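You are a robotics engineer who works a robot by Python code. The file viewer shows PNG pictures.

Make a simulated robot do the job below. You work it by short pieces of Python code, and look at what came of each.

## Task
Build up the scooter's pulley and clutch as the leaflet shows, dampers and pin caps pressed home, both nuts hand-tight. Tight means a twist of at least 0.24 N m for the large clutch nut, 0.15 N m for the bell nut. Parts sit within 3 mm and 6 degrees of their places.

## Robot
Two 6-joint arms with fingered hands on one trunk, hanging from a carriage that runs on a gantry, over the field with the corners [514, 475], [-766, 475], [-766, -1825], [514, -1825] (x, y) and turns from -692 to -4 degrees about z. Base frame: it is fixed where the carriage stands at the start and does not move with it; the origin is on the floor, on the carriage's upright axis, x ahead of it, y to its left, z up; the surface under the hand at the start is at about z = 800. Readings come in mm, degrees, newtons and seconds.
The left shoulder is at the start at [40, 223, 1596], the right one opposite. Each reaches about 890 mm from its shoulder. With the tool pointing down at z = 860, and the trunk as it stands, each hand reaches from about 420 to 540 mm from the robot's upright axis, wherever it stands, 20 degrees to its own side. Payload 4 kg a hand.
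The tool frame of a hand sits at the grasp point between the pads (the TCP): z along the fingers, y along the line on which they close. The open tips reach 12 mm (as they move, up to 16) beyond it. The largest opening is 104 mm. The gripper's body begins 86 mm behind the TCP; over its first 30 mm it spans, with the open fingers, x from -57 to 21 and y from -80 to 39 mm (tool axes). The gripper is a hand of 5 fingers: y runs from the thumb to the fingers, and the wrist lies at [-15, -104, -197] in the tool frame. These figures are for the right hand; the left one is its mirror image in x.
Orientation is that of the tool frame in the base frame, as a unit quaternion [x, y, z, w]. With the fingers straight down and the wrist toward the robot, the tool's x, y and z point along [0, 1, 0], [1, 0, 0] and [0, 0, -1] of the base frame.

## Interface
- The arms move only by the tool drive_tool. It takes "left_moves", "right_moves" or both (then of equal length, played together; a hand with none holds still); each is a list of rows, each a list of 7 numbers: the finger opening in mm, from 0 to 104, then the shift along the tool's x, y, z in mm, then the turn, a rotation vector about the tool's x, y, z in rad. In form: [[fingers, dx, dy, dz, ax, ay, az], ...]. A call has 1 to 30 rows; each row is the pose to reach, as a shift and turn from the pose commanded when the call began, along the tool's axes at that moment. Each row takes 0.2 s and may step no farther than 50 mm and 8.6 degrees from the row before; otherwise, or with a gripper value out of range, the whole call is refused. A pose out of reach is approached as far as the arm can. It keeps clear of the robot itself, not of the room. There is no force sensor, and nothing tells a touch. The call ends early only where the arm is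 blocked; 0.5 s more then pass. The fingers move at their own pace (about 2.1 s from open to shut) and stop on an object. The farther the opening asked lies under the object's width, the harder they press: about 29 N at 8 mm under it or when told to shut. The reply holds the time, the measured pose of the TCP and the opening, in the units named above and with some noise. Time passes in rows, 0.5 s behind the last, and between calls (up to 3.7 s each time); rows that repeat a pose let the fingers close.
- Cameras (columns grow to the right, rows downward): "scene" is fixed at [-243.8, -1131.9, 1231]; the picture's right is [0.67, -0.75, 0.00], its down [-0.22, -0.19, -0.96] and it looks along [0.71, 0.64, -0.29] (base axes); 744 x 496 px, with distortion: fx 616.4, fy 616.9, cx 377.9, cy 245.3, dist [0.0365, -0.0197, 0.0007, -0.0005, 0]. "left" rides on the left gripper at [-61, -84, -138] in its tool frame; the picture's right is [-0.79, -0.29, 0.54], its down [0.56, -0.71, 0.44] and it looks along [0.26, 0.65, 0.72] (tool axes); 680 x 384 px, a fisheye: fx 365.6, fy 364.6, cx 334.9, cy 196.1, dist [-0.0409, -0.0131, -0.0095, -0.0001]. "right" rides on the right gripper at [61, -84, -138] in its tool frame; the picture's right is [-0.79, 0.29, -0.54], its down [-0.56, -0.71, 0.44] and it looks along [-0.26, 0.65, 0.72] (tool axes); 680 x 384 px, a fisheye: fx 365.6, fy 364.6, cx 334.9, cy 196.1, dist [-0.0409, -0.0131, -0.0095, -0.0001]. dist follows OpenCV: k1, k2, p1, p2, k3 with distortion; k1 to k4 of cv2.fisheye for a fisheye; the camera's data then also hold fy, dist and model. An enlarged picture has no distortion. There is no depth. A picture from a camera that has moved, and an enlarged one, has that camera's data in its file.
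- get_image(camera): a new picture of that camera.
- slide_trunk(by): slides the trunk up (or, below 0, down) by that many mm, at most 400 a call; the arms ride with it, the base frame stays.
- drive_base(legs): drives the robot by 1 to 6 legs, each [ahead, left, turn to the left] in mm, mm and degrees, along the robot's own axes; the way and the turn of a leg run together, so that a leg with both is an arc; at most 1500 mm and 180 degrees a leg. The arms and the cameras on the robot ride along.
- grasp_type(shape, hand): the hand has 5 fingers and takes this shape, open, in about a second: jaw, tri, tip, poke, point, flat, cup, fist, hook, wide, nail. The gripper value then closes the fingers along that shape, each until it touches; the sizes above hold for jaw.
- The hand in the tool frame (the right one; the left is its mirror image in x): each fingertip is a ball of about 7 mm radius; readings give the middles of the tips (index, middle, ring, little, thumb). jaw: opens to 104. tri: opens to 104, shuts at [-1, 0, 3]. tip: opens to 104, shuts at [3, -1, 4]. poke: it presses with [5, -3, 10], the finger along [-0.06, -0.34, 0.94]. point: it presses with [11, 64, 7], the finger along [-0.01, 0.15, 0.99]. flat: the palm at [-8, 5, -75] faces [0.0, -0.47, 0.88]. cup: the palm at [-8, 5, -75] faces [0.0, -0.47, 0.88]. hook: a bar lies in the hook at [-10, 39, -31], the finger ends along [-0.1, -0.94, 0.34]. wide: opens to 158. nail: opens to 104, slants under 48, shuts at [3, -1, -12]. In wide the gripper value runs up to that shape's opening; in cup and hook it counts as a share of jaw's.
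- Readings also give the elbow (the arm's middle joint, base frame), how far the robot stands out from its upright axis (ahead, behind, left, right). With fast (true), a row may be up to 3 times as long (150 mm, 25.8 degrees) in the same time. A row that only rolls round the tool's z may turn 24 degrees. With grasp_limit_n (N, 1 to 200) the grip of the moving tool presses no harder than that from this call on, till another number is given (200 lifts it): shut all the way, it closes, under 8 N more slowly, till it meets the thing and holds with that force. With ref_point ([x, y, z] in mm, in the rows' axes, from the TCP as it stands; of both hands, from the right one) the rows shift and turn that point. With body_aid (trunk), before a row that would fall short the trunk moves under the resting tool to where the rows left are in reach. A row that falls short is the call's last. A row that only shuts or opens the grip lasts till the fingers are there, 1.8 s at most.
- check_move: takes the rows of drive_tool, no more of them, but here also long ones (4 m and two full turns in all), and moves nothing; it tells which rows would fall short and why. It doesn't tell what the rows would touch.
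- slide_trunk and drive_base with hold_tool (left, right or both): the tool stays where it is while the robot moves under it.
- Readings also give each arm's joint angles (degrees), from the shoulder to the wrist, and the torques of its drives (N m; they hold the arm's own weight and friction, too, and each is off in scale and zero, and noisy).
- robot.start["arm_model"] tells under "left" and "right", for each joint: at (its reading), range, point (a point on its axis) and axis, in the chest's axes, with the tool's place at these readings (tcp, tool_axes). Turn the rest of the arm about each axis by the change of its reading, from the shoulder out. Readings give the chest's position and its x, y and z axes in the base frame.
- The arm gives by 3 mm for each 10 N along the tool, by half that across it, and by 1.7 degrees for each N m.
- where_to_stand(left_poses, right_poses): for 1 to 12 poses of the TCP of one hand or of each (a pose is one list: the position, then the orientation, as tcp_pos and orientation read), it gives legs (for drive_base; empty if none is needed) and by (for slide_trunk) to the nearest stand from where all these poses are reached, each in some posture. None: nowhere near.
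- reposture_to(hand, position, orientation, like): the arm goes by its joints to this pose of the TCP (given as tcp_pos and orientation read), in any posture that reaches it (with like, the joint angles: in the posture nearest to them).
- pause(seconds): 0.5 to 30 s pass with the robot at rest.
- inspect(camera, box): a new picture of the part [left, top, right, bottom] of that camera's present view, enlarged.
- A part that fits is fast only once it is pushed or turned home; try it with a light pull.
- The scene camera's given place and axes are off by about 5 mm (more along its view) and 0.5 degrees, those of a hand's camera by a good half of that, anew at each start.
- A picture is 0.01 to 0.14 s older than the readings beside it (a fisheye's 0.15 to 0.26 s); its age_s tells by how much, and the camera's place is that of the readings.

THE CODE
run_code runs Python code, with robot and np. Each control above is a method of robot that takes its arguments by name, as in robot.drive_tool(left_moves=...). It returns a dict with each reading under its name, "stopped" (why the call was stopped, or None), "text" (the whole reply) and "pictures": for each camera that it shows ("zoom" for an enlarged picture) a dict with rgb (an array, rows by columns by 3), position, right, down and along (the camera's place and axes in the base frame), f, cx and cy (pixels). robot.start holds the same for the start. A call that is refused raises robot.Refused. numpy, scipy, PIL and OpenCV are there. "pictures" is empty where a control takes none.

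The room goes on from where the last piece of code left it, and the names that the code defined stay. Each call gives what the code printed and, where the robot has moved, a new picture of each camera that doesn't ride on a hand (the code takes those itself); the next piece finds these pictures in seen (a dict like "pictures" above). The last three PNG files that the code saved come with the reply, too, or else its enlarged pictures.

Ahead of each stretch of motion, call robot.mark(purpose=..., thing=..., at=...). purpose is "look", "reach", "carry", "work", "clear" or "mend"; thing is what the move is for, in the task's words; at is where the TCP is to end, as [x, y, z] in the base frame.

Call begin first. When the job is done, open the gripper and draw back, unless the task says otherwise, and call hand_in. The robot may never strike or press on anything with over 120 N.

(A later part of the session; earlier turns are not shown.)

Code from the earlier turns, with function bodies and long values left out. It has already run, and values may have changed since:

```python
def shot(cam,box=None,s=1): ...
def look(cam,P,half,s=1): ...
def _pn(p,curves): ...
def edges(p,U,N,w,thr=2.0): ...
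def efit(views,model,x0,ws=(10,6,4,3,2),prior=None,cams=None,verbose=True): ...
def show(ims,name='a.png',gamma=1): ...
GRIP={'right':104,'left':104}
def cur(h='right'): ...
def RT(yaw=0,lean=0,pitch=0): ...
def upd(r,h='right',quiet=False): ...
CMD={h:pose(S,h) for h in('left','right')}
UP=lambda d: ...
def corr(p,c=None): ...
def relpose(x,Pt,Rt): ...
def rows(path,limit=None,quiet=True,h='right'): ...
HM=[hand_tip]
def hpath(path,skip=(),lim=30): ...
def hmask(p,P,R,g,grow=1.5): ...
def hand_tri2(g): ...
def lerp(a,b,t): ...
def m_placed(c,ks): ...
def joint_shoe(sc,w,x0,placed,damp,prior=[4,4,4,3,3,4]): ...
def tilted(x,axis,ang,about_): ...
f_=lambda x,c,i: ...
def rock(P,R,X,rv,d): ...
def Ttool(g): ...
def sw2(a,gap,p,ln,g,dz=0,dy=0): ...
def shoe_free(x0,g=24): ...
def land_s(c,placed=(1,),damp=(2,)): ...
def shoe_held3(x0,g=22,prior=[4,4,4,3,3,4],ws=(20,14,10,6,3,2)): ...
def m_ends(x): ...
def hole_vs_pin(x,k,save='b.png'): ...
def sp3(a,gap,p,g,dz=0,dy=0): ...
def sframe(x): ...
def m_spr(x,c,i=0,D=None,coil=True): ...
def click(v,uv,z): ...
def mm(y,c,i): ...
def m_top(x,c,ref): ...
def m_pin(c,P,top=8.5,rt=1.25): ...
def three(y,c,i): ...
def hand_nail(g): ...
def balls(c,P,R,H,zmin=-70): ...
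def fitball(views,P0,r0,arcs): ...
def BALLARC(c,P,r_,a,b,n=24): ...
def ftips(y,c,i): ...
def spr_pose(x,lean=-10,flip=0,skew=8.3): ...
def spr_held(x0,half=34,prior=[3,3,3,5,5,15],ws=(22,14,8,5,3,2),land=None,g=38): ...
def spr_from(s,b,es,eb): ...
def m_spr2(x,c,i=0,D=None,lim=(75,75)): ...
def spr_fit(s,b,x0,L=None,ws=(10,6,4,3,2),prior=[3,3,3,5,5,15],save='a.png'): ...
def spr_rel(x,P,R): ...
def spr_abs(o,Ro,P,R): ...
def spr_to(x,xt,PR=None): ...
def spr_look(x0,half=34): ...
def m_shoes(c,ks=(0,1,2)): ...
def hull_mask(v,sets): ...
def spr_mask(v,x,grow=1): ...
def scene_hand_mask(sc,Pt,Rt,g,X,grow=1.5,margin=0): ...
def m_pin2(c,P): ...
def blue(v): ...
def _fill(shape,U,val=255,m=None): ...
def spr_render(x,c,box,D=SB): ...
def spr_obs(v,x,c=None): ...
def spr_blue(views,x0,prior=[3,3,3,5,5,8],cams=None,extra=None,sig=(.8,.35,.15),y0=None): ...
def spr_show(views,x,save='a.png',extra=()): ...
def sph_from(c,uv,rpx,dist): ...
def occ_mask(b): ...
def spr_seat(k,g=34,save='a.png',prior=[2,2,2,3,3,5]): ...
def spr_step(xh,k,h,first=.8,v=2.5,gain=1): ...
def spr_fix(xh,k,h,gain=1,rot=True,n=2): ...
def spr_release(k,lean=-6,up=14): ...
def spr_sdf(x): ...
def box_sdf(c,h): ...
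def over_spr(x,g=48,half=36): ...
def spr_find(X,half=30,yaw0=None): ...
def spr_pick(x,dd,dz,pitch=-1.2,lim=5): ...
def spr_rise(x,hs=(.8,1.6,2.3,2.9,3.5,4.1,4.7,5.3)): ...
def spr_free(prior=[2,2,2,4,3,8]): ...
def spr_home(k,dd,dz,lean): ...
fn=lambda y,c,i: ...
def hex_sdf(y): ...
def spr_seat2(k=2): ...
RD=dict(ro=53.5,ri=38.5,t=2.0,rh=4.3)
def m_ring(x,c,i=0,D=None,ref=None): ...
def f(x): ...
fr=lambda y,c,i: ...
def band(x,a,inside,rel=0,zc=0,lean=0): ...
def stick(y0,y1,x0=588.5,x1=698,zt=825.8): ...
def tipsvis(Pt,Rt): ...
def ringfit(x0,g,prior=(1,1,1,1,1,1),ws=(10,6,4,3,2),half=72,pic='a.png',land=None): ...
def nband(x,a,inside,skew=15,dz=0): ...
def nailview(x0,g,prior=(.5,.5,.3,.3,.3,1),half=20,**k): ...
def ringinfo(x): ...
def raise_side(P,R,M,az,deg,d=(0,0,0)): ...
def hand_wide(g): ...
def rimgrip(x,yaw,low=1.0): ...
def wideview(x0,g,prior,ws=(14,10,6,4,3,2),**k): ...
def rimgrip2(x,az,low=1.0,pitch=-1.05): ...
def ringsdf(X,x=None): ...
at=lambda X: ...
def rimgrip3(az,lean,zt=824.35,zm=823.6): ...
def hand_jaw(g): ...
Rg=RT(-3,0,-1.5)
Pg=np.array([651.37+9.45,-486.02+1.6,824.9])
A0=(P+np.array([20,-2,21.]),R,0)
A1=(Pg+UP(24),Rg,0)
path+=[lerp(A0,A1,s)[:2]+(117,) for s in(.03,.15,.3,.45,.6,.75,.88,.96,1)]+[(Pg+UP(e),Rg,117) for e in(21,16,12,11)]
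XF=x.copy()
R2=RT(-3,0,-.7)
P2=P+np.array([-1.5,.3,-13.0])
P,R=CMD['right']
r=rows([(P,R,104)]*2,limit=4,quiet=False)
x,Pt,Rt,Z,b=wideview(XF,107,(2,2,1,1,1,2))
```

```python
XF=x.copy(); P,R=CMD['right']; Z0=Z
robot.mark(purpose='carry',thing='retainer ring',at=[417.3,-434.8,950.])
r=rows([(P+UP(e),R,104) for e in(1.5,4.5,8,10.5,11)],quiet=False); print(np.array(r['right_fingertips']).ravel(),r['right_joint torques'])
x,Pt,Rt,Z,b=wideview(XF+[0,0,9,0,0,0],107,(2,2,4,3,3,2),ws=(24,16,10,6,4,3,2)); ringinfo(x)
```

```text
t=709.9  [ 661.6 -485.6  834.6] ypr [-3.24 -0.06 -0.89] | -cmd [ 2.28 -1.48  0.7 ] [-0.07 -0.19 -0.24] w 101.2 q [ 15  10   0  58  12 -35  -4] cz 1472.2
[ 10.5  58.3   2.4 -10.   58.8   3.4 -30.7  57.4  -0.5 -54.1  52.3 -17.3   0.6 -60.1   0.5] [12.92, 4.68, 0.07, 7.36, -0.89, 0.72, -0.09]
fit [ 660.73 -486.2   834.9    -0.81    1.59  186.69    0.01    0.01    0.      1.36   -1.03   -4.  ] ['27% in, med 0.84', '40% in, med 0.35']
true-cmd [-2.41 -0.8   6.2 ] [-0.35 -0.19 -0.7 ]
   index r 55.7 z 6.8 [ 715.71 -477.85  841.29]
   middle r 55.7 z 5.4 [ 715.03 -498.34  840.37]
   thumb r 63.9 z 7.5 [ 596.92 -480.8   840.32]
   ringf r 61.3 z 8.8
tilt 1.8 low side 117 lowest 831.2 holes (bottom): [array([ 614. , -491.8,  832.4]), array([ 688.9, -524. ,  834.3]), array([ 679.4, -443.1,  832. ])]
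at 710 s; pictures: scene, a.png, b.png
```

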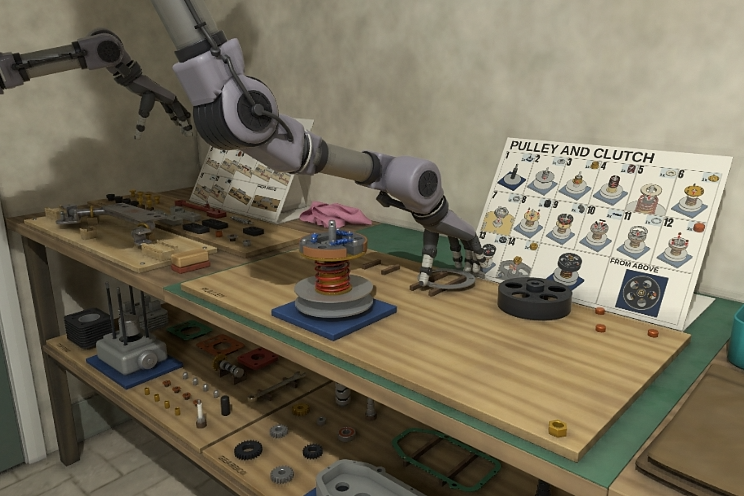

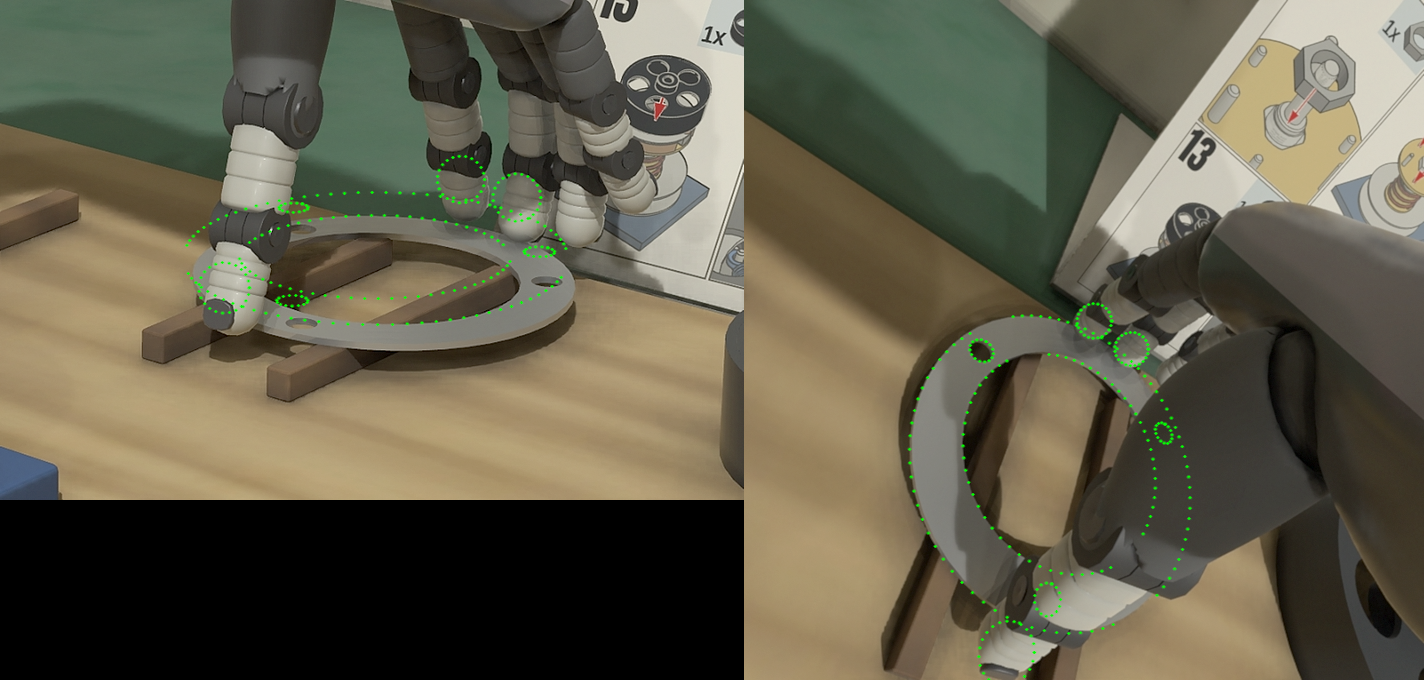

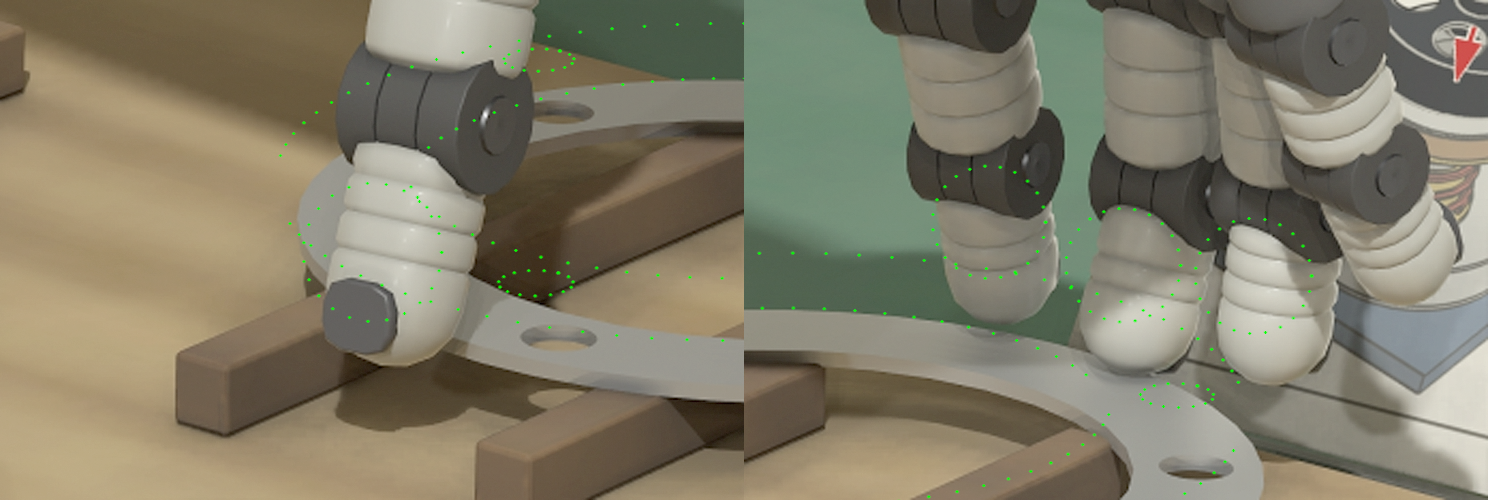

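```python
x,Pt,Rt,Z,b=wideview([661,-486.5,827.6,0.3,-0.3,187.3],101,(4,4,1,2,2,3),ws=(16,10,6,4,3,2)); ringinfo(x); XF=x.copy()
```

```text
fit [ 661.7  -488.79  827.68    0.34    0.02  186.89   -0.      0.     -0.      1.27    0.61    1.43] ['78% in, med 0.10', '45% in, med 0.17']
true-cmd [-1.82 -3.4   0.67] [-0.35 -0.32 -0.  ]
   index r 55.2 z 8.7 [ 716.31 -480.45  835.03]
   middle r 55.2 z 7.8 [ 715.62 -500.95  834.15]
   thumb r 64.5 z 8.5 [ 597.52 -483.39  835.54]
   ringf r 60.8 z 11.8
tilt 0.3 low side 3 lowest 825.3 holes (bottom): [array([ 615. , -494.4,  826. ]), array([ 689.9, -526.4,  825.5]), array([ 680.2, -445.5,  825.6])]
at 710 s; pictures: a.png, b.png
```

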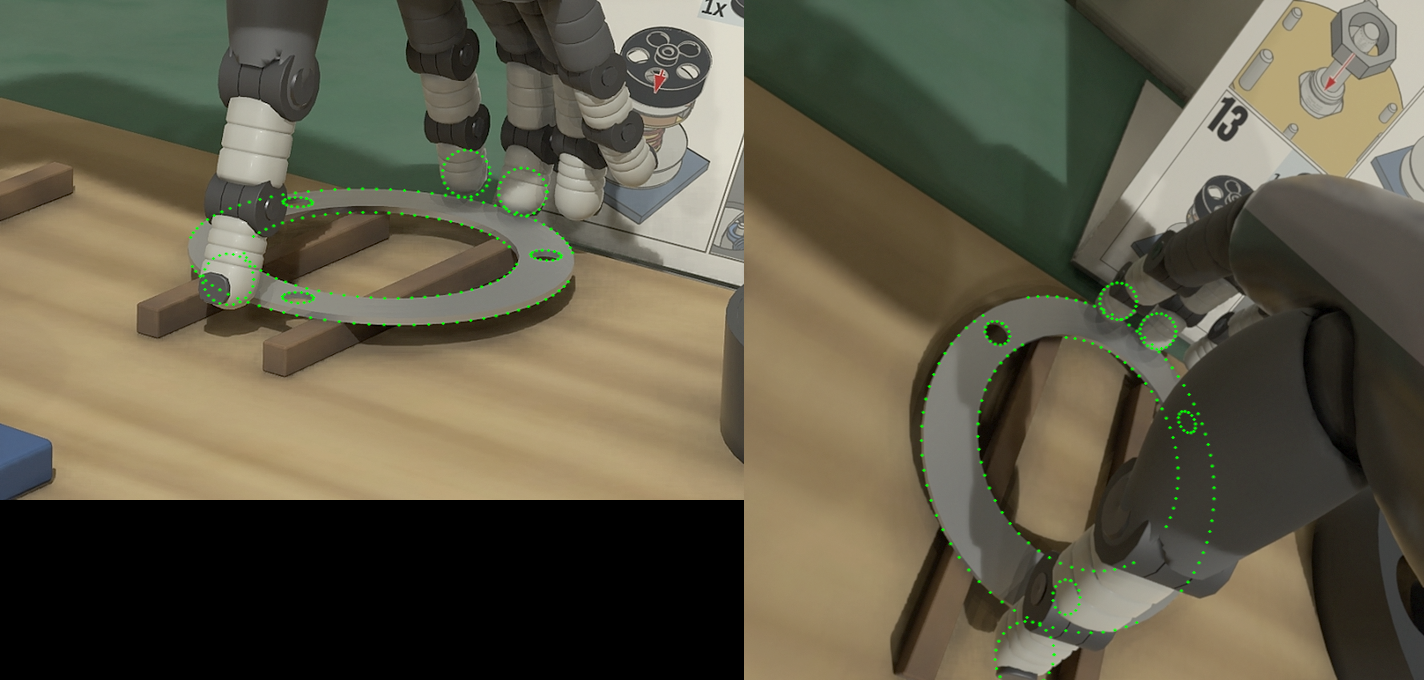

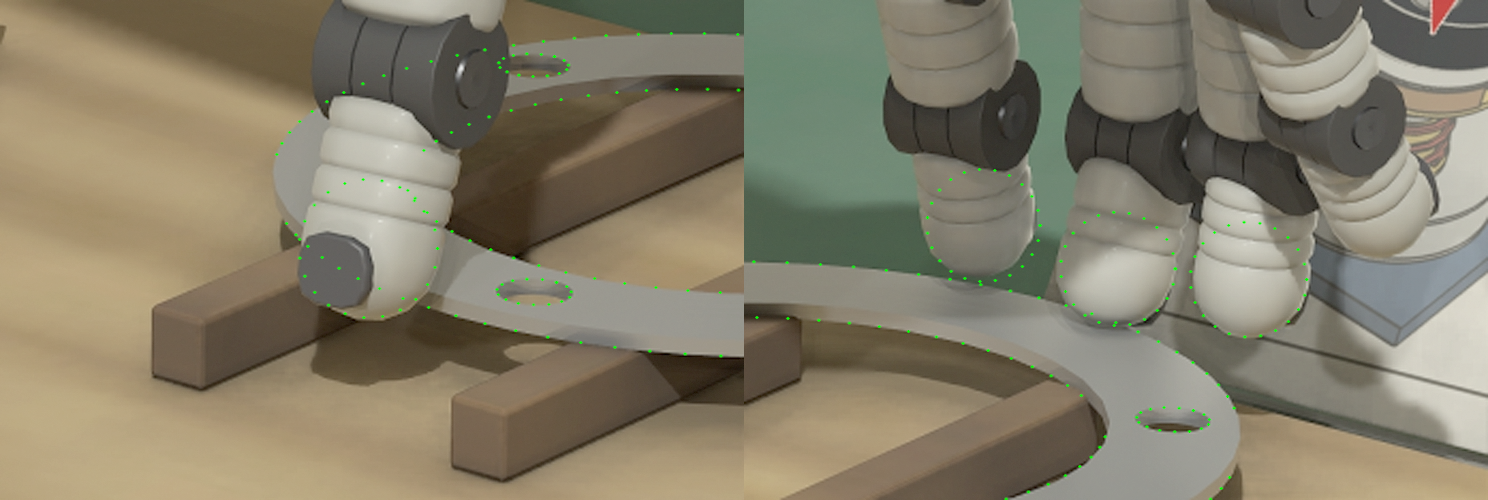

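```python
OFF=np.array([-1.9,-3.0,0.7]); P,R=CMD['right']; Rg=RT(0,0,0); g=26
Pg=np.array([614.9,-483.8,826.4]); robot.mark(purpose='mend',thing='retainer ring',at=[622.5,-483.8,826.4])
r=rows([(P+np.array([-1,0,4.]),R,104),(P+np.array([-6,0,11.]),R,104),(P+np.array([-12,0,14.]),R,104)],quiet=True)
r=upd(robot.grasp_type(shape='tri',hand='right')); GRIP['right']=104; HM[0]=hand_tri2
P,R=CMD['right']; H1=Pg-OFF+UP(20)
path=[lerp((P,R,g),(H1,Rg,g),s) for s in(.05,.2,.4,.6,.8,.93,1)]+[(Pg-OFF+UP(e),Rg,g) for e in(17,11,4,.5)]
push=[(Pg-OFF+np.array([e,0,0.]),Rg,g) for e in(2,5.5,9,11.7,12.2)]
XR=XF.copy(); print(hpath([(a+OFF,b_,gg) for a,b_,gg in path[6:]]),hpath([(a+OFF,b_,gg) for a,b_,gg in push],skip=('ring',)))
r=rows(path+push,limit=12,quiet=False); print(np.array(r['right_fingertips'])[[0,1,4]].ravel(),r['right_joint torques'])
x,Pt,Rt,sc,b=ringfit([669,-489.5,826.8,5.4,-6.7,186.9],g,prior=(4,4,2,5,6,4),ws=(24,16,10,6,4,3,2)); ringinfo(x)
```

```text
t=711.9  [ 648.3 -486.8  848.2] ypr [-3.32 -0.14 -0.65] | -cmd [ 0.98 -2.68  0.3 ] [-0.14  0.05 -0.32] w 99.7 q [ 11  10   0  65  12 -39  -2] cz 1472.2
{'board': 0.7, 'mat': 13.8, 'stick1': 4.0, 'stick2': 0.1, 'ring': 2.7} {'board': 0.2, 'mat': 13.3, 'stick1': 3.9, 'stick2': 0.1}
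t=716.0  [ 629.1 -482.4  826.3] ypr [-0.16  0.    0.  ] | -cmd [ 0.1 -1.6  0.6] [ 0.    0.   -0.16] w 25.7 q [ 10  10   0  64  15 -37  -8] cz 1472.2
[  7.6  19.5   4.7 -10.2  20.    3.5   0.5 -20.9   2.9] [11.44, 5.19, -0.18, 6.81, -0.94, 0.47, -0.06]
fit [ 667.93 -489.06  826.5     5.56   -7.    185.7    -0.     -0.      0.      0.54    0.26    0.56] ['48% in, med 0.13', '42% in, med 0.24']
true-cmd [-1.14 -2.05  0.28] [-0.3  -0.05  0.11]
   index r 24.0 z -5.7 [ 647.39 -475.35  823.43]
   middle r 20.4 z -2.3 [ 647.8  -493.15  824.65]
   thumb r 60.9 z -6.8 [ 606.96 -482.24  825.31]
tilt 8.9 low side 308 lowest 816.1 holes (bottom): [array([ 621.1, -494. ,  828.4]), array([ 695.1, -526.4,  817.3]), array([ 687. , -446. ,  827.9])]
at 716 s; pictures: scene, a.png
```

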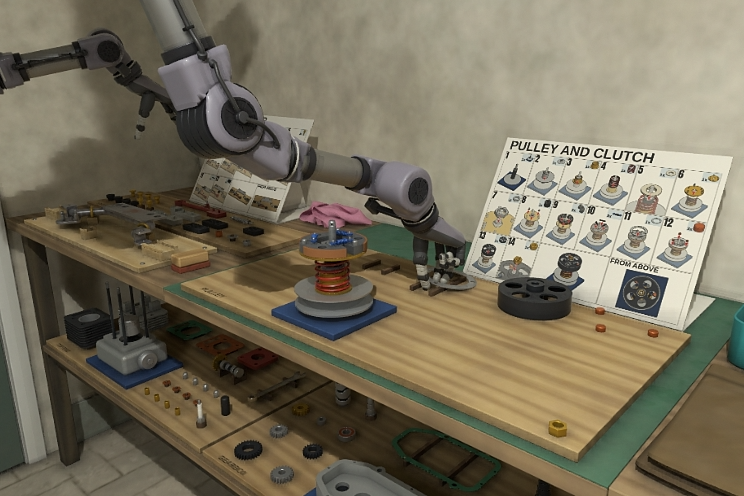

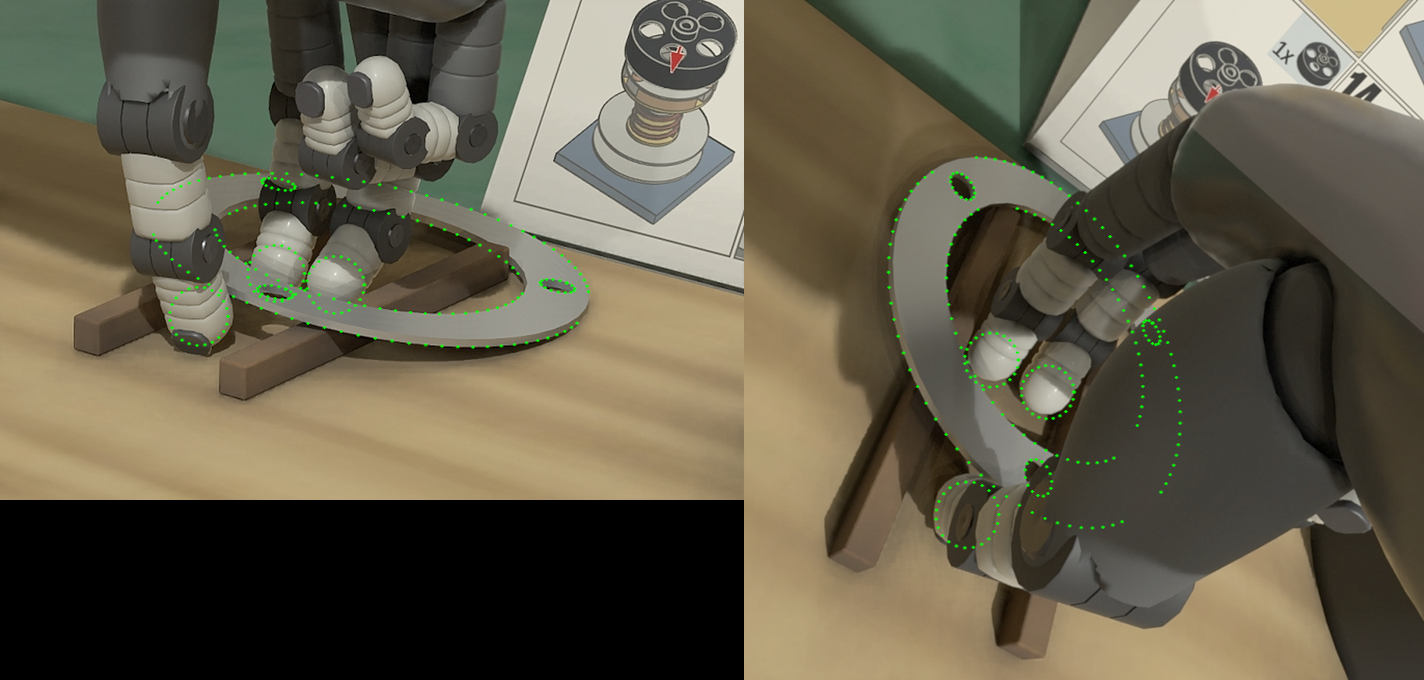

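```python
XR=x.copy(); P,R=CMD['right']; R2=RT(0,3,0); P2=P+np.array([-9,0,-.4])
r=rows([lerp((P,R,26),(P2,R2,26),.4),lerp((P,R,20),(P2,R2,20),.85),(P2,R2,0),(P2,R2,0),(P2,R2,0)],limit=14,quiet=False); print(np.array(r['right_fingertips'])[[0,1,4]].ravel(),r['right_joint torques'])
sc=look('scene',[660,-488,835],62); z1=look('scene',[622,-485,833],22); show([sc,z1],'a.png',.65); show(look('right',[650,-487,830],80),'b.png',.7)
```

```text
t=717.5  [ 621.2 -482.9  824.9] ypr [-0.25  2.92 -0.16] | -cmd [ 1.2 -2.1 -0.4] [-0.08 -0.16 -0.25] w 12.2 q [  8  12   0  66  21 -38  -9] cz 1472.2
[  6.1  11.6   3.  -10.2  10.6   2.9   0.9  -7.1   1.3] [12.42, 5.0, -0.22, 7.08, -0.88, 0.62, -0.13]
at 717 s; pictures: scene, a.png, b.png
```

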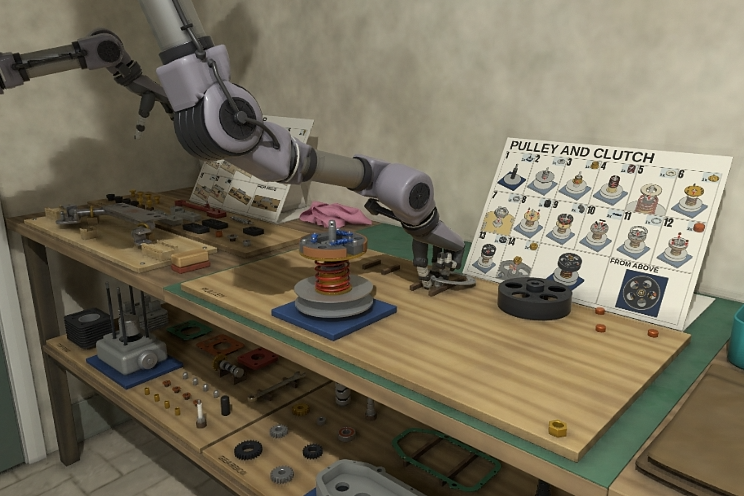

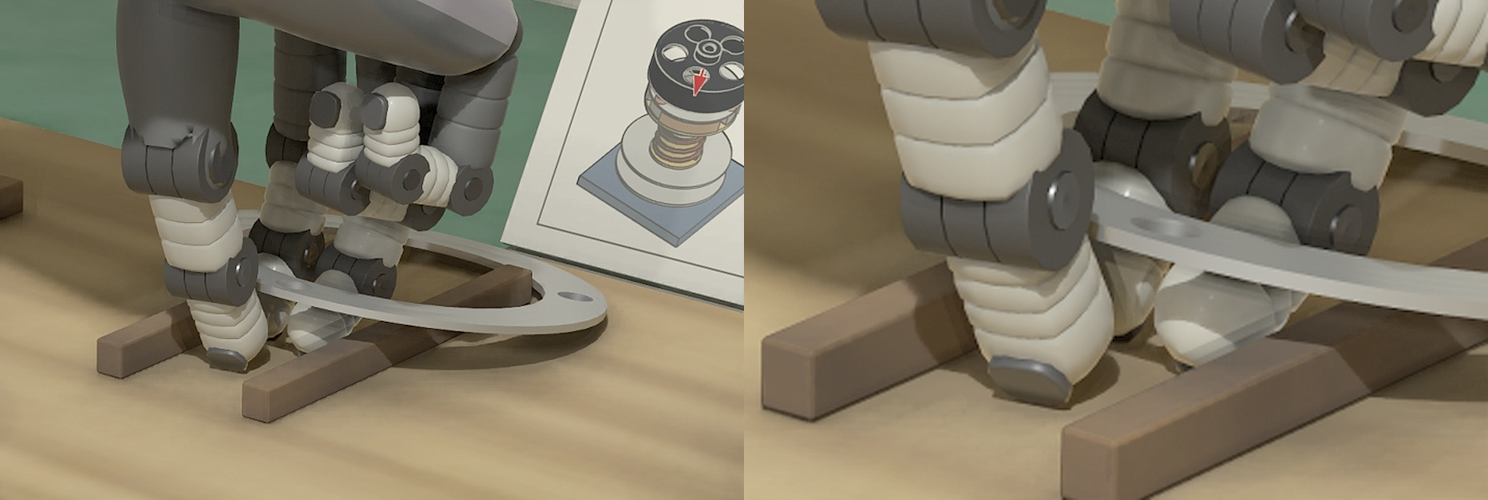

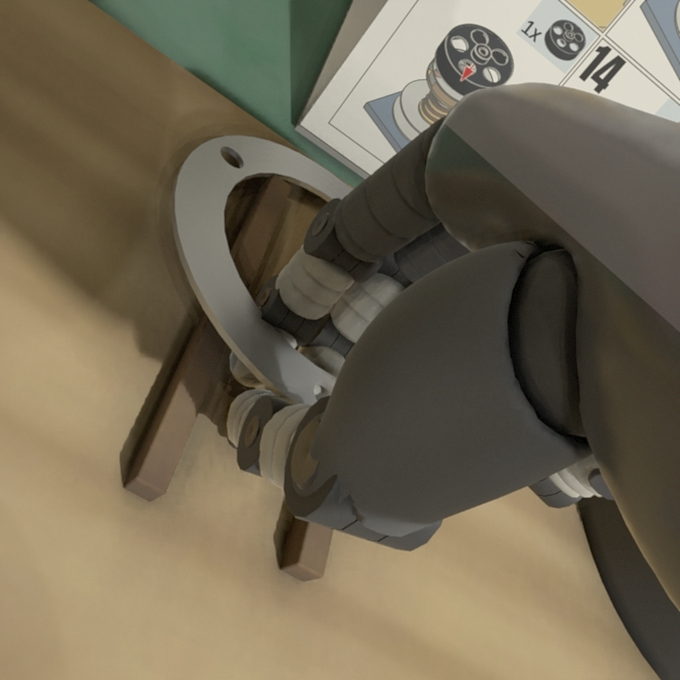

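```python
P,R=CMD['right']; R2=RT(0,1,0); P2=P+np.array([0,.5,3.5])
robot.mark(purpose='carry',thing='retainer ring',at=[376.,-410.,966.])
r=rows([lerp((P,R,0),(P2,R2,0),.5),(P2,R2,0),(P2,R2,0)],limit=25,quiet=False); print(np.array(r['right_fingertips'])[[0,1,4]].ravel(),r['right_joint torques'])
x,Pt,Rt,sc,b=ringfit([668,-489,831,11,-5,186],5,prior=(4,4,4,6,6,4),ws=(28,20,14,10,6,4,3,2)); ringinfo(x)
z1=look('scene',[622,-485,835],22); show([z1,look('right',[622,-485,835],30)],'b.png',.65)
```

```text
t=718.5  [ 619.9 -482.1  828.5] ypr [-0.32  0.97  0.  ] | -cmd [-0.1 -1.8 -0.3] [-0.03  0.   -0.32] w 8.3 q [  8  11   0  67  17 -38  -7] cz 1472.2
[  6.4   8.2   3.1 -10.    6.5   1.3   1.5  -1.5  -0.4] [11.78, 4.18, 0.1, 7.29, -0.73, 0.6, -0.12]
fit [ 670.94 -483.79  829.26   13.37   -6.39  183.76   -0.      0.01    0.      1.57    1.37    0.15] ['19% in, med 0.82', '15% in, med 1.16']
true-cmd [-2.33 -3.16  0.76] [-0.68 -0.35 -0.01]
   index r 44.0 z -10.4 [ 625.95 -477.14  828.73]
   middle r 47.1 z -7.5 [ 624.05 -493.54  830.35]
   thumb r 54.0 z -8.7 [ 616.19 -481.97  832.18]
tilt 14.5 low side 334 lowest 813.6 holes (bottom): [array([ 624.8, -487.8,  837.5]), array([ 696. , -521.8,  817.1]), array([ 690.7, -441.1,  827.3])]
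at 719 s; pictures: scene, a.png, b.png
```

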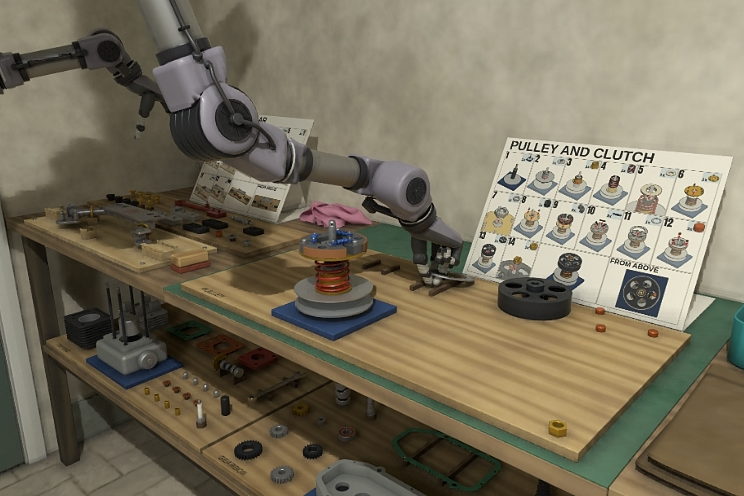

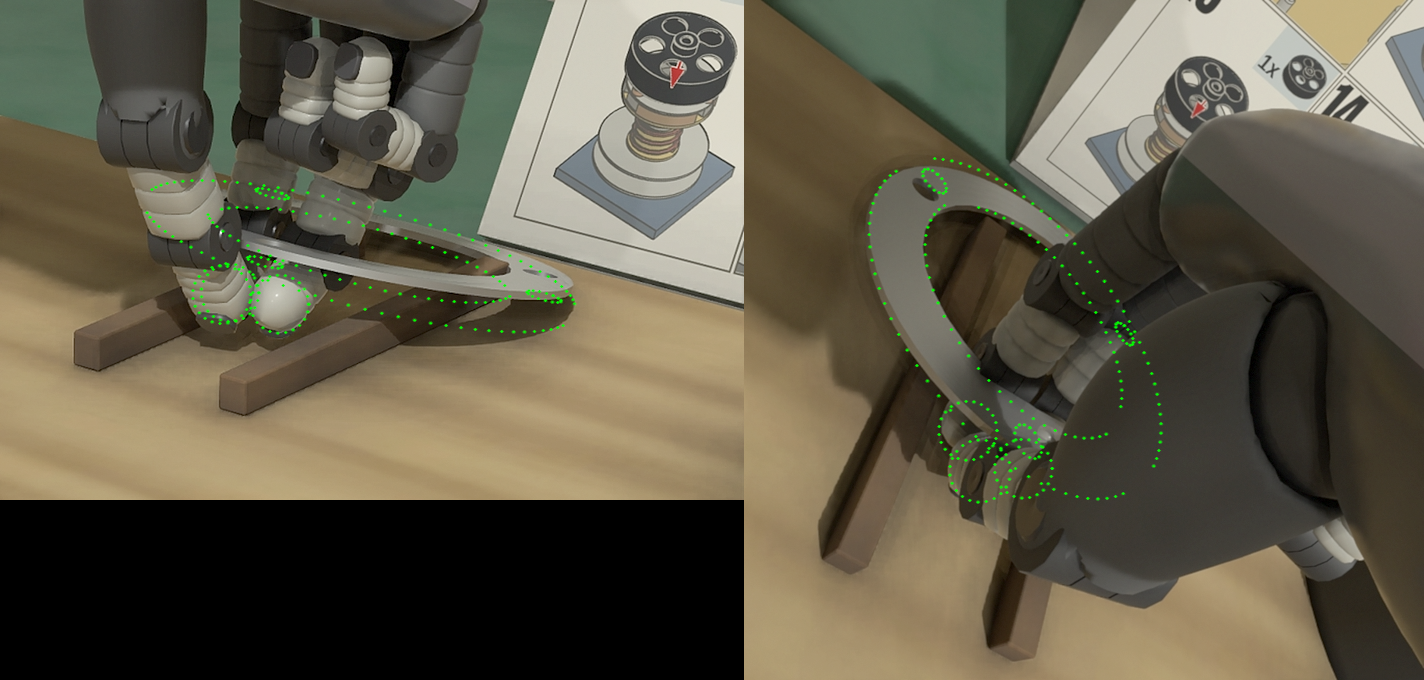

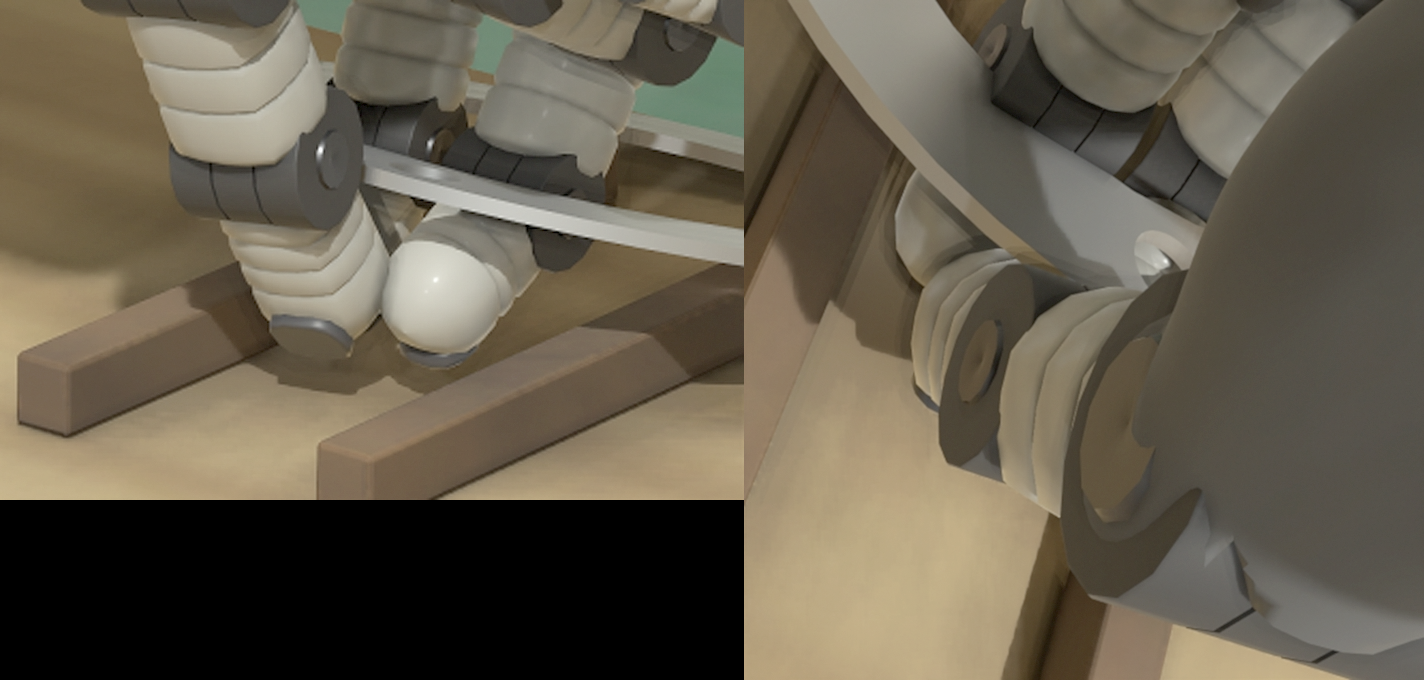

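```python
def ringsearch(starts,g,prior=(3,3,3,4,4,4)):
    x0=np.array(starts[0],float); sc=look('scene',x0[:3],64); b=look('right',x0[:3],84); b['vp']=np.zeros(6); P,R=cur()
    b['mask']=hmask(b,P,R,g,1); sc['mask']=scene_hand_mask(sc,P+OFF,R,g,x0[:3],2,60); best=None
    for s0 in starts:
        s0=np.array(s0,float); RD.pop('a0',None); RD.pop('a1',None); mdl=lambda x,c,i:m_ring(x,c,i,ref=s0)
        x=efit([sc,b],mdl,s0,prior=prior,ws=(16,10,6,4,2),verbose=False); q=[]
        for i,v in enumerate((sc,b)):
            U,N=_pn(corr(v),mdl(x,corr(v),i)); E,ok=edges(v,U,N,2); q.append(np.mean(ok&(abs(((U-E)*N).sum(1))<1)))
        if best is None or np.mean(q)>best[0]: best=(np.mean(q),x)
    print('best',best); return best[1]
x0=ringsearch([[670,-487,z,t,u,185] for z,t in((832.5,14),(833.5,16),(832,13)) for u in(-1,-3)],5)
x,Pt,Rt,sc,b=ringfit(x0,5,prior=(2,2,2,3,3,3),ws=(10,6,4,3,2)); ringinfo(x); print('in tool',relpose(x,Pt,Rt)[0])
```

```text
best (np.float64(0.17777777777777778), array([ 669.58, -486.14,  833.35,   14.51,   -0.64,  184.43]))
fit [ 669.92 -485.63  833.58   14.35   -1.28  183.69   -0.      0.     -0.      1.36   -0.05    0.07] ['28% in, med 0.58', '12% in, med 1.12']
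true-cmd [-1.   -1.59  1.33] [-0.45 -0.25 -0.08]
   index r 41.5 z -13.7 [ 627.25 -475.54  829.33]
   middle r 43.0 z -12.3 [ 625.42 -491.95  830.91]
   thumb r 50.9 z -12.6 [ 617.51 -480.41  832.75]
tilt 14.1 low side 355 lowest 818.3 holes (bottom): [array([ 623.9, -488.9,  843. ]), array([ 694.7, -524.6,  824.4]), array([ 689.7, -443.3,  827.5])]
in tool [-3.3  50.95 -3.42]
at 719 s; pictures: a.png
```

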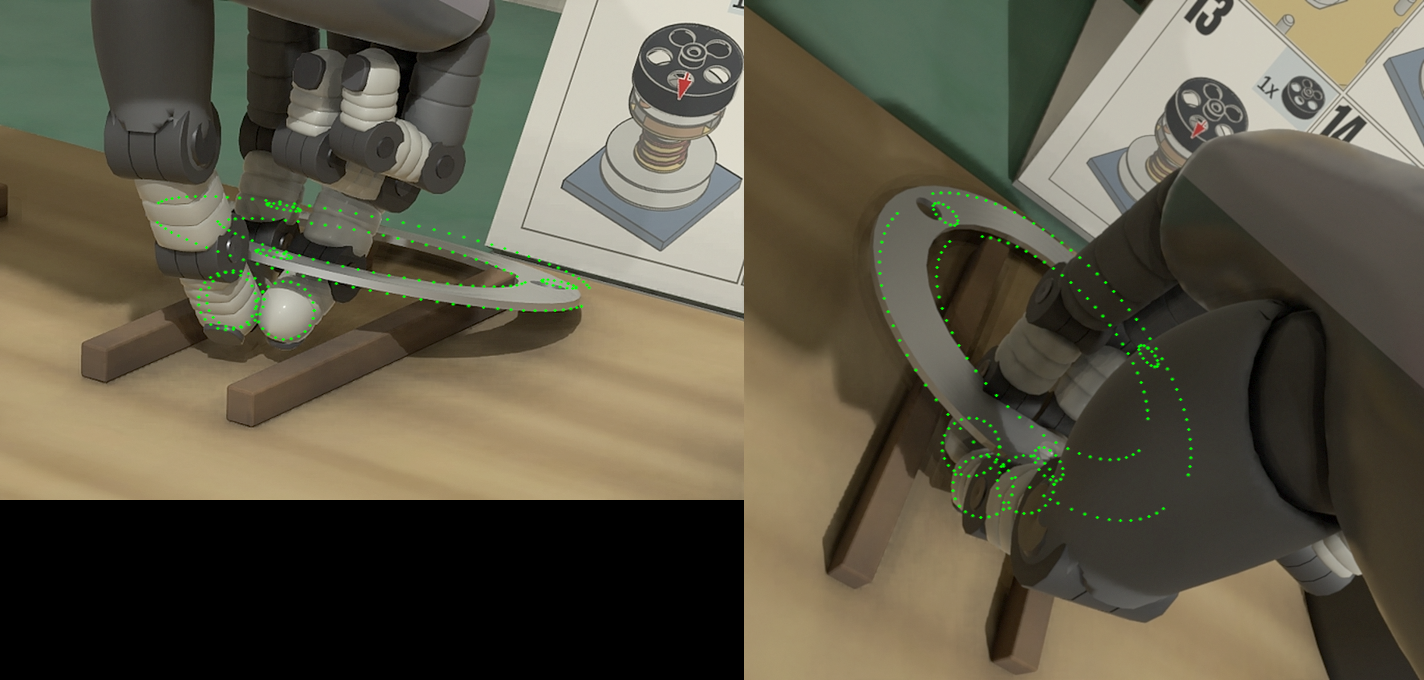

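```python
x0=ringsearch([[xx,yy,z,t,u,185] for xx in(666,668) for yy in(-484,-486) for z,t in((832.8,15.5),) for u in(-1,1)],5)
x,Pt,Rt,sc,b=ringfit(x0,5,prior=(2,2,2,3,3,3),ws=(10,6,4,3,2)); ringinfo(x); print('in tool',relpose(x,Pt,Rt)[0])
```

```text
best (np.float64(0.33611111111111114), array([ 670.33, -480.53,  832.29,   15.62,   -1.29,  188.72]))
fit [ 670.92 -482.14  832.11   15.79   -1.17  188.58   -0.      0.     -0.      1.01   -0.06    1.03] ['42% in, med 0.13', '40% in, med 0.18']
true-cmd [-0.98 -1.49  0.13] [-0.46 -0.21  0.12]
   index r 41.5 z -14.6 [ 627.27 -475.44  828.11]
   middle r 44.3 z -13.2 [ 625.44 -491.85  829.68]
   thumb r 51.3 z -13.7 [ 617.54 -480.31  831.56]
tilt 15.4 low side 356 lowest 815.6 holes (bottom): [array([ 625.5, -489.4,  842.4]), array([ 698.7, -518.7,  821.6]), array([ 686.9, -438.2,  826.5])]
in tool [ 0.12 51.89 -3.28]
at 719 s; pictures: a.png
```

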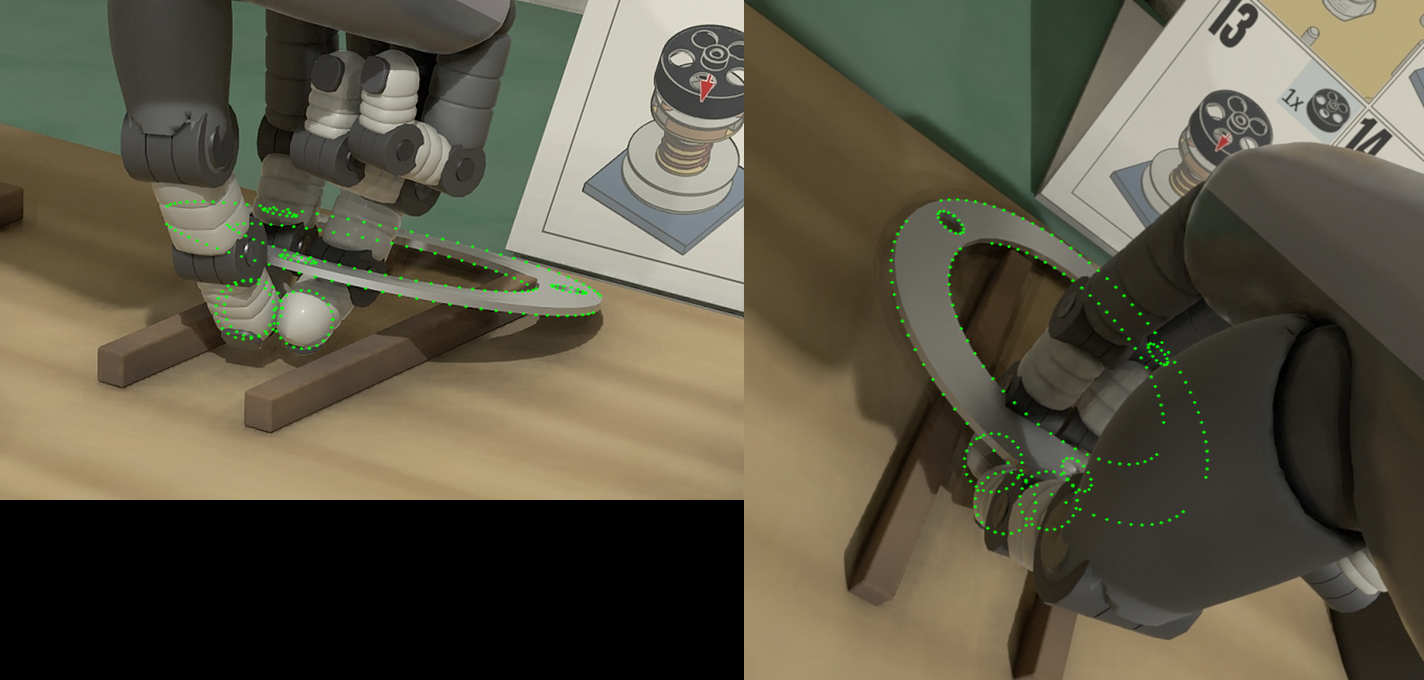

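```python
XA=x.copy(); P,R=CMD['right']; OFF=np.array([-1.2,-1.8,.4]); print(P)
d=np.array([5.5,-.3,16])
r=rows([(P+d*s,R,0) for s in(.12,.38,.66,.9,1)],quiet=False); print(np.array(r['right_fingertips'])[[0,1,4]].ravel(),r['right_joint torques'])
st=[]
for th in(16,21,26):
    t=np.radians(th); S=np.array([633+5.5,-482.4,841.5+16]); st.append([S[0]+39.2*np.cos(t),-482.3,S[2]-39.2*np.sin(t)+2,np.degrees(np.tan(t)),-1.2,188.6])
x0=ringsearch(st,5,prior=(4,4,4,5,5,4)); x,Pt,Rt,sc,b=ringfit(x0,5,prior=(2,2,2,3,3,3),ws=(10,6,4,3,2)); ringinfo(x); print('in tool',relpose(x,Pt,Rt)[0])
show([look('scene',Pt+UP(10),22),look('right',Pt+UP(10),30)],'b.png',.65)
```

```text
[ 620.  -480.3  828.8]
t=720.0  [ 626.6 -481.4  844. ] ypr [-0.32  0.97  0.  ] | -cmd [ 1.1 -0.8 -0.8] [-0.03  0.   -0.32] w 2.5 q [  8  11   0  70  16 -41  -6] cz 1472.2
[ 6.3  7.7  3.9 -9.9  5.3  2.4  0.9 -1.5  1. ] [12.64, 4.73, -0.15, 7.54, -0.91, 0.68, -0.04]
best (np.float64(0.19166666666666665), array([ 675.55, -480.46,  845.01,   22.94,    1.32,  185.53]))
fit [ 675.37 -479.89  844.96   22.88    1.38  184.81   -0.     -0.     -0.      0.36    0.38    0.33] ['28% in, med 0.57', '11% in, med 0.60']
true-cmd [-3.18 -1.32  0.08] [-0.51 -0.05  0.29]
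   index r 41.7 z -17.3 [ 630.07 -475.66  843.25]
   middle r 45.7 z -17.4 [ 627.53 -491.86  844.49]
   thumb r 51.1 z -18.2 [ 620.83 -481.02  846.1 ]
tilt 21.8 low side 3 lowest 822.8 holes (bottom): [array([ 631.1, -483.5,  860.6]), array([ 699.6, -518.8,  834.1]), array([ 693.2, -437.6,  834.7])]
in tool [ 2.5  53.03 -0.31]
at 720 s; pictures: scene, a.png, b.png
```

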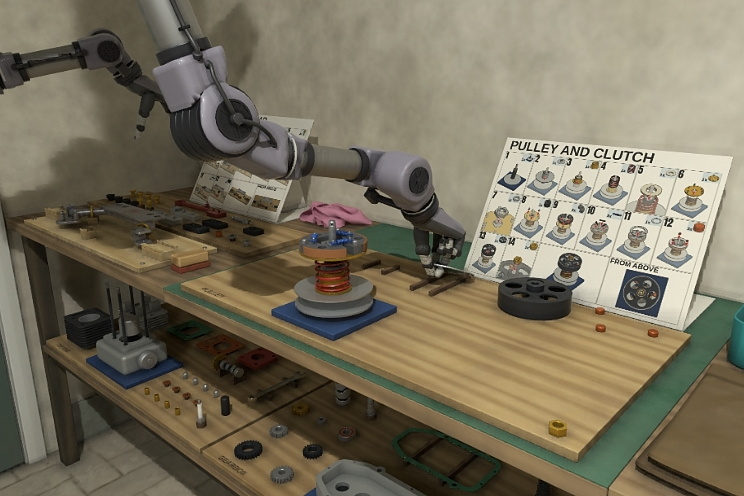

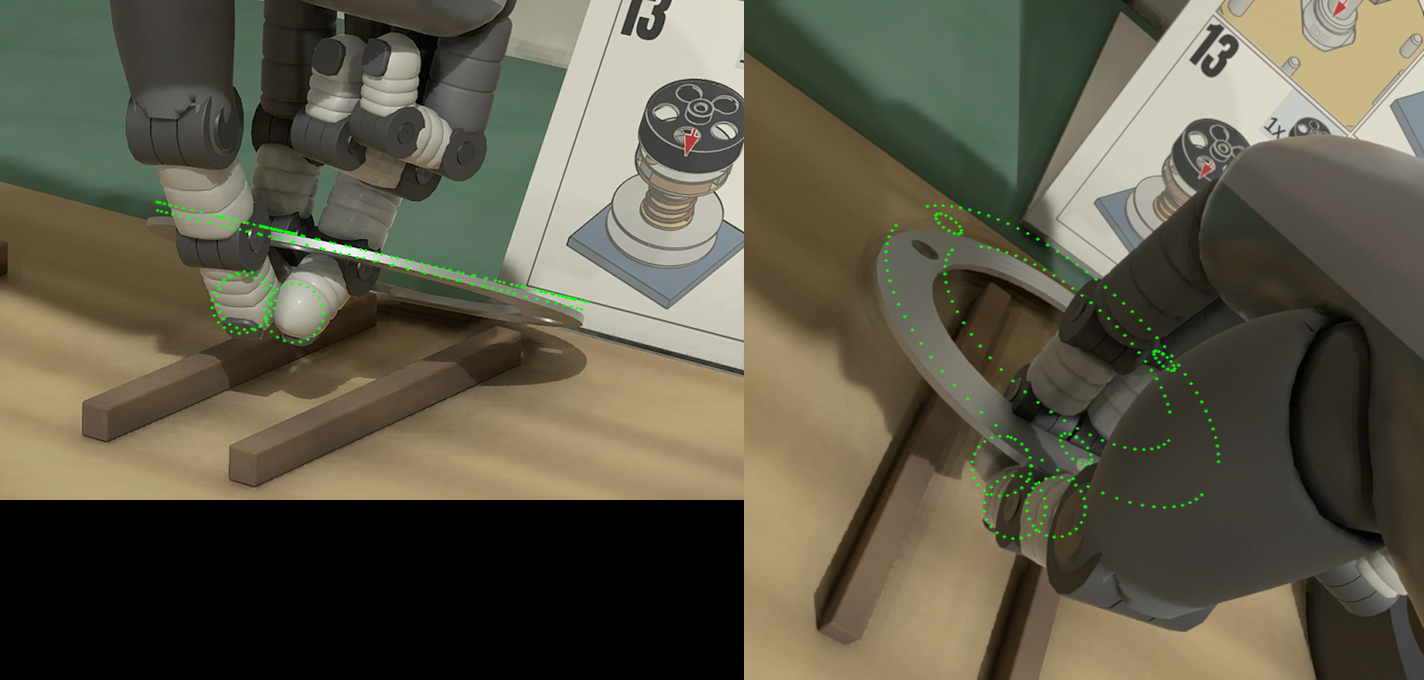

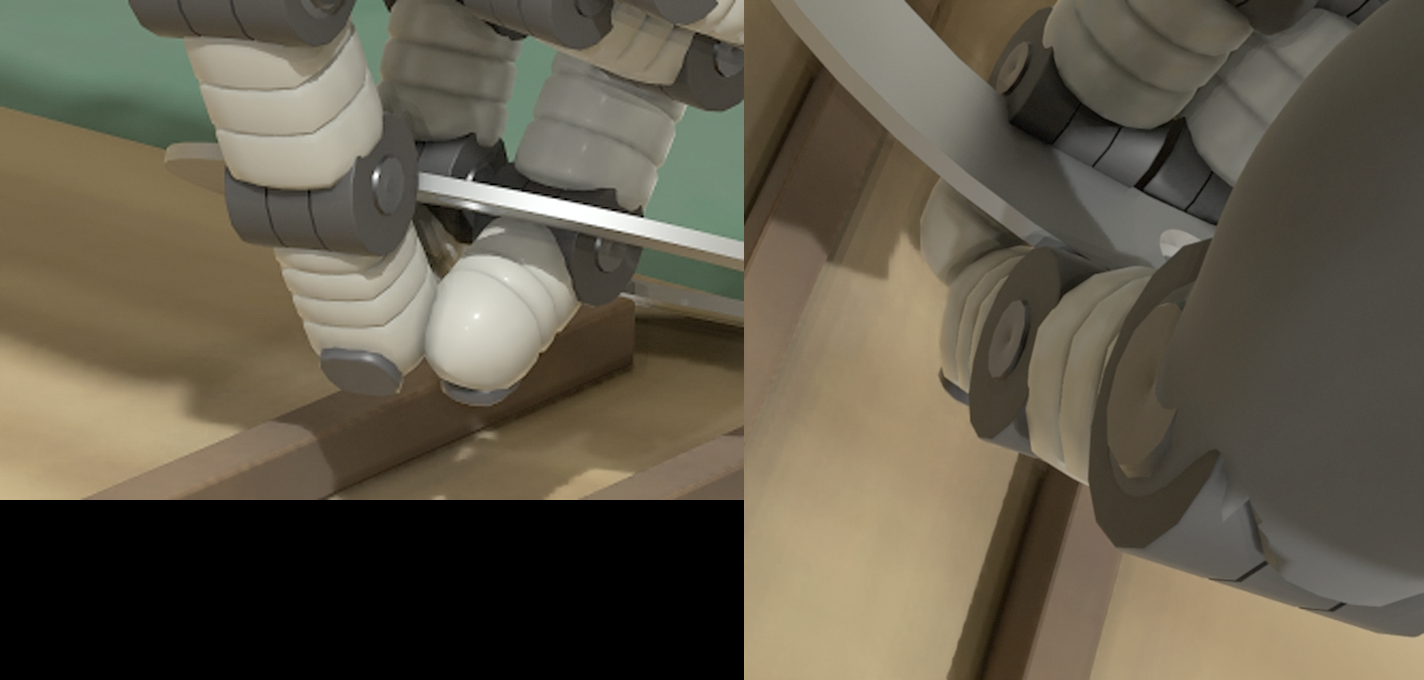

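```python
P,R=CMD['right']; print(P)
def arcpt(th,foot=np.array([723.,816.3])):
    t=np.radians(th); S=foot+94*np.array([-np.cos(t),np.sin(t)]); yy=np.interp(th,[26,60,90],[14,6,3]); zz=np.interp(th,[26,60,90],[13,7,5]); return np.array([S[0]-yy,0,S[1]-zz])
o=P-arcpt(26); print(o)
path=[(arcpt(t)+o,RT(0,np.interp(t,[26,60],[1,0]),0),0) for t in(28,34,42,50,58,66,74,80)]
E=path[-1][0]; path+=[(E+np.array(d),RT(0,0,0),0) for d in([6,0,7],[8,0,17],[8,0,27],[8,0,32])]
print(np.round([p[0] for p in path])[:,[0,2]].tolist())
r=rows(path,quiet=False); print(np.array(r['right_fingertips'])[[0,1,4]].ravel(),r['right_joint torques'])
Pm=cur()[0]; sc=look('scene',Pm+UP(-35),62); show([sc,look('scene',Pm+UP(8),22)],'a.png',.65); show(shot('right'),'b.png',.7)
```

```text
[ 625.5 -480.6  844.8]
[   0.99 -480.6     0.29]
[[627.0, 848.0], [634.0, 858.0], [644.0, 869.0], [655.0, 880.0], [668.0, 889.0], [680.0, 896.0], [693.0, 901.0], [704.0, 903.0], [710.0, 910.0], [712.0, 920.0], [712.0, 930.0], [712.0, 935.0]]
t=722.9  [ 709.9 -481.3  935.1] ypr [-0.32 -0.08  0.08] | -cmd [-1.76 -0.7  -0.4 ] [-0.08  0.08 -0.32] w 0.0 q [ 20  11   0  70  13 -53  -4] cz 1472.2
[ 6.5  1.2  3.2 -9.8  2.6  3.2 -0.2  2.4  1.3] [16.94, 4.69, -0.16, 7.58, -0.88, 0.74, -0.14]
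at 723 s; pictures: scene, a.png, b.png
```

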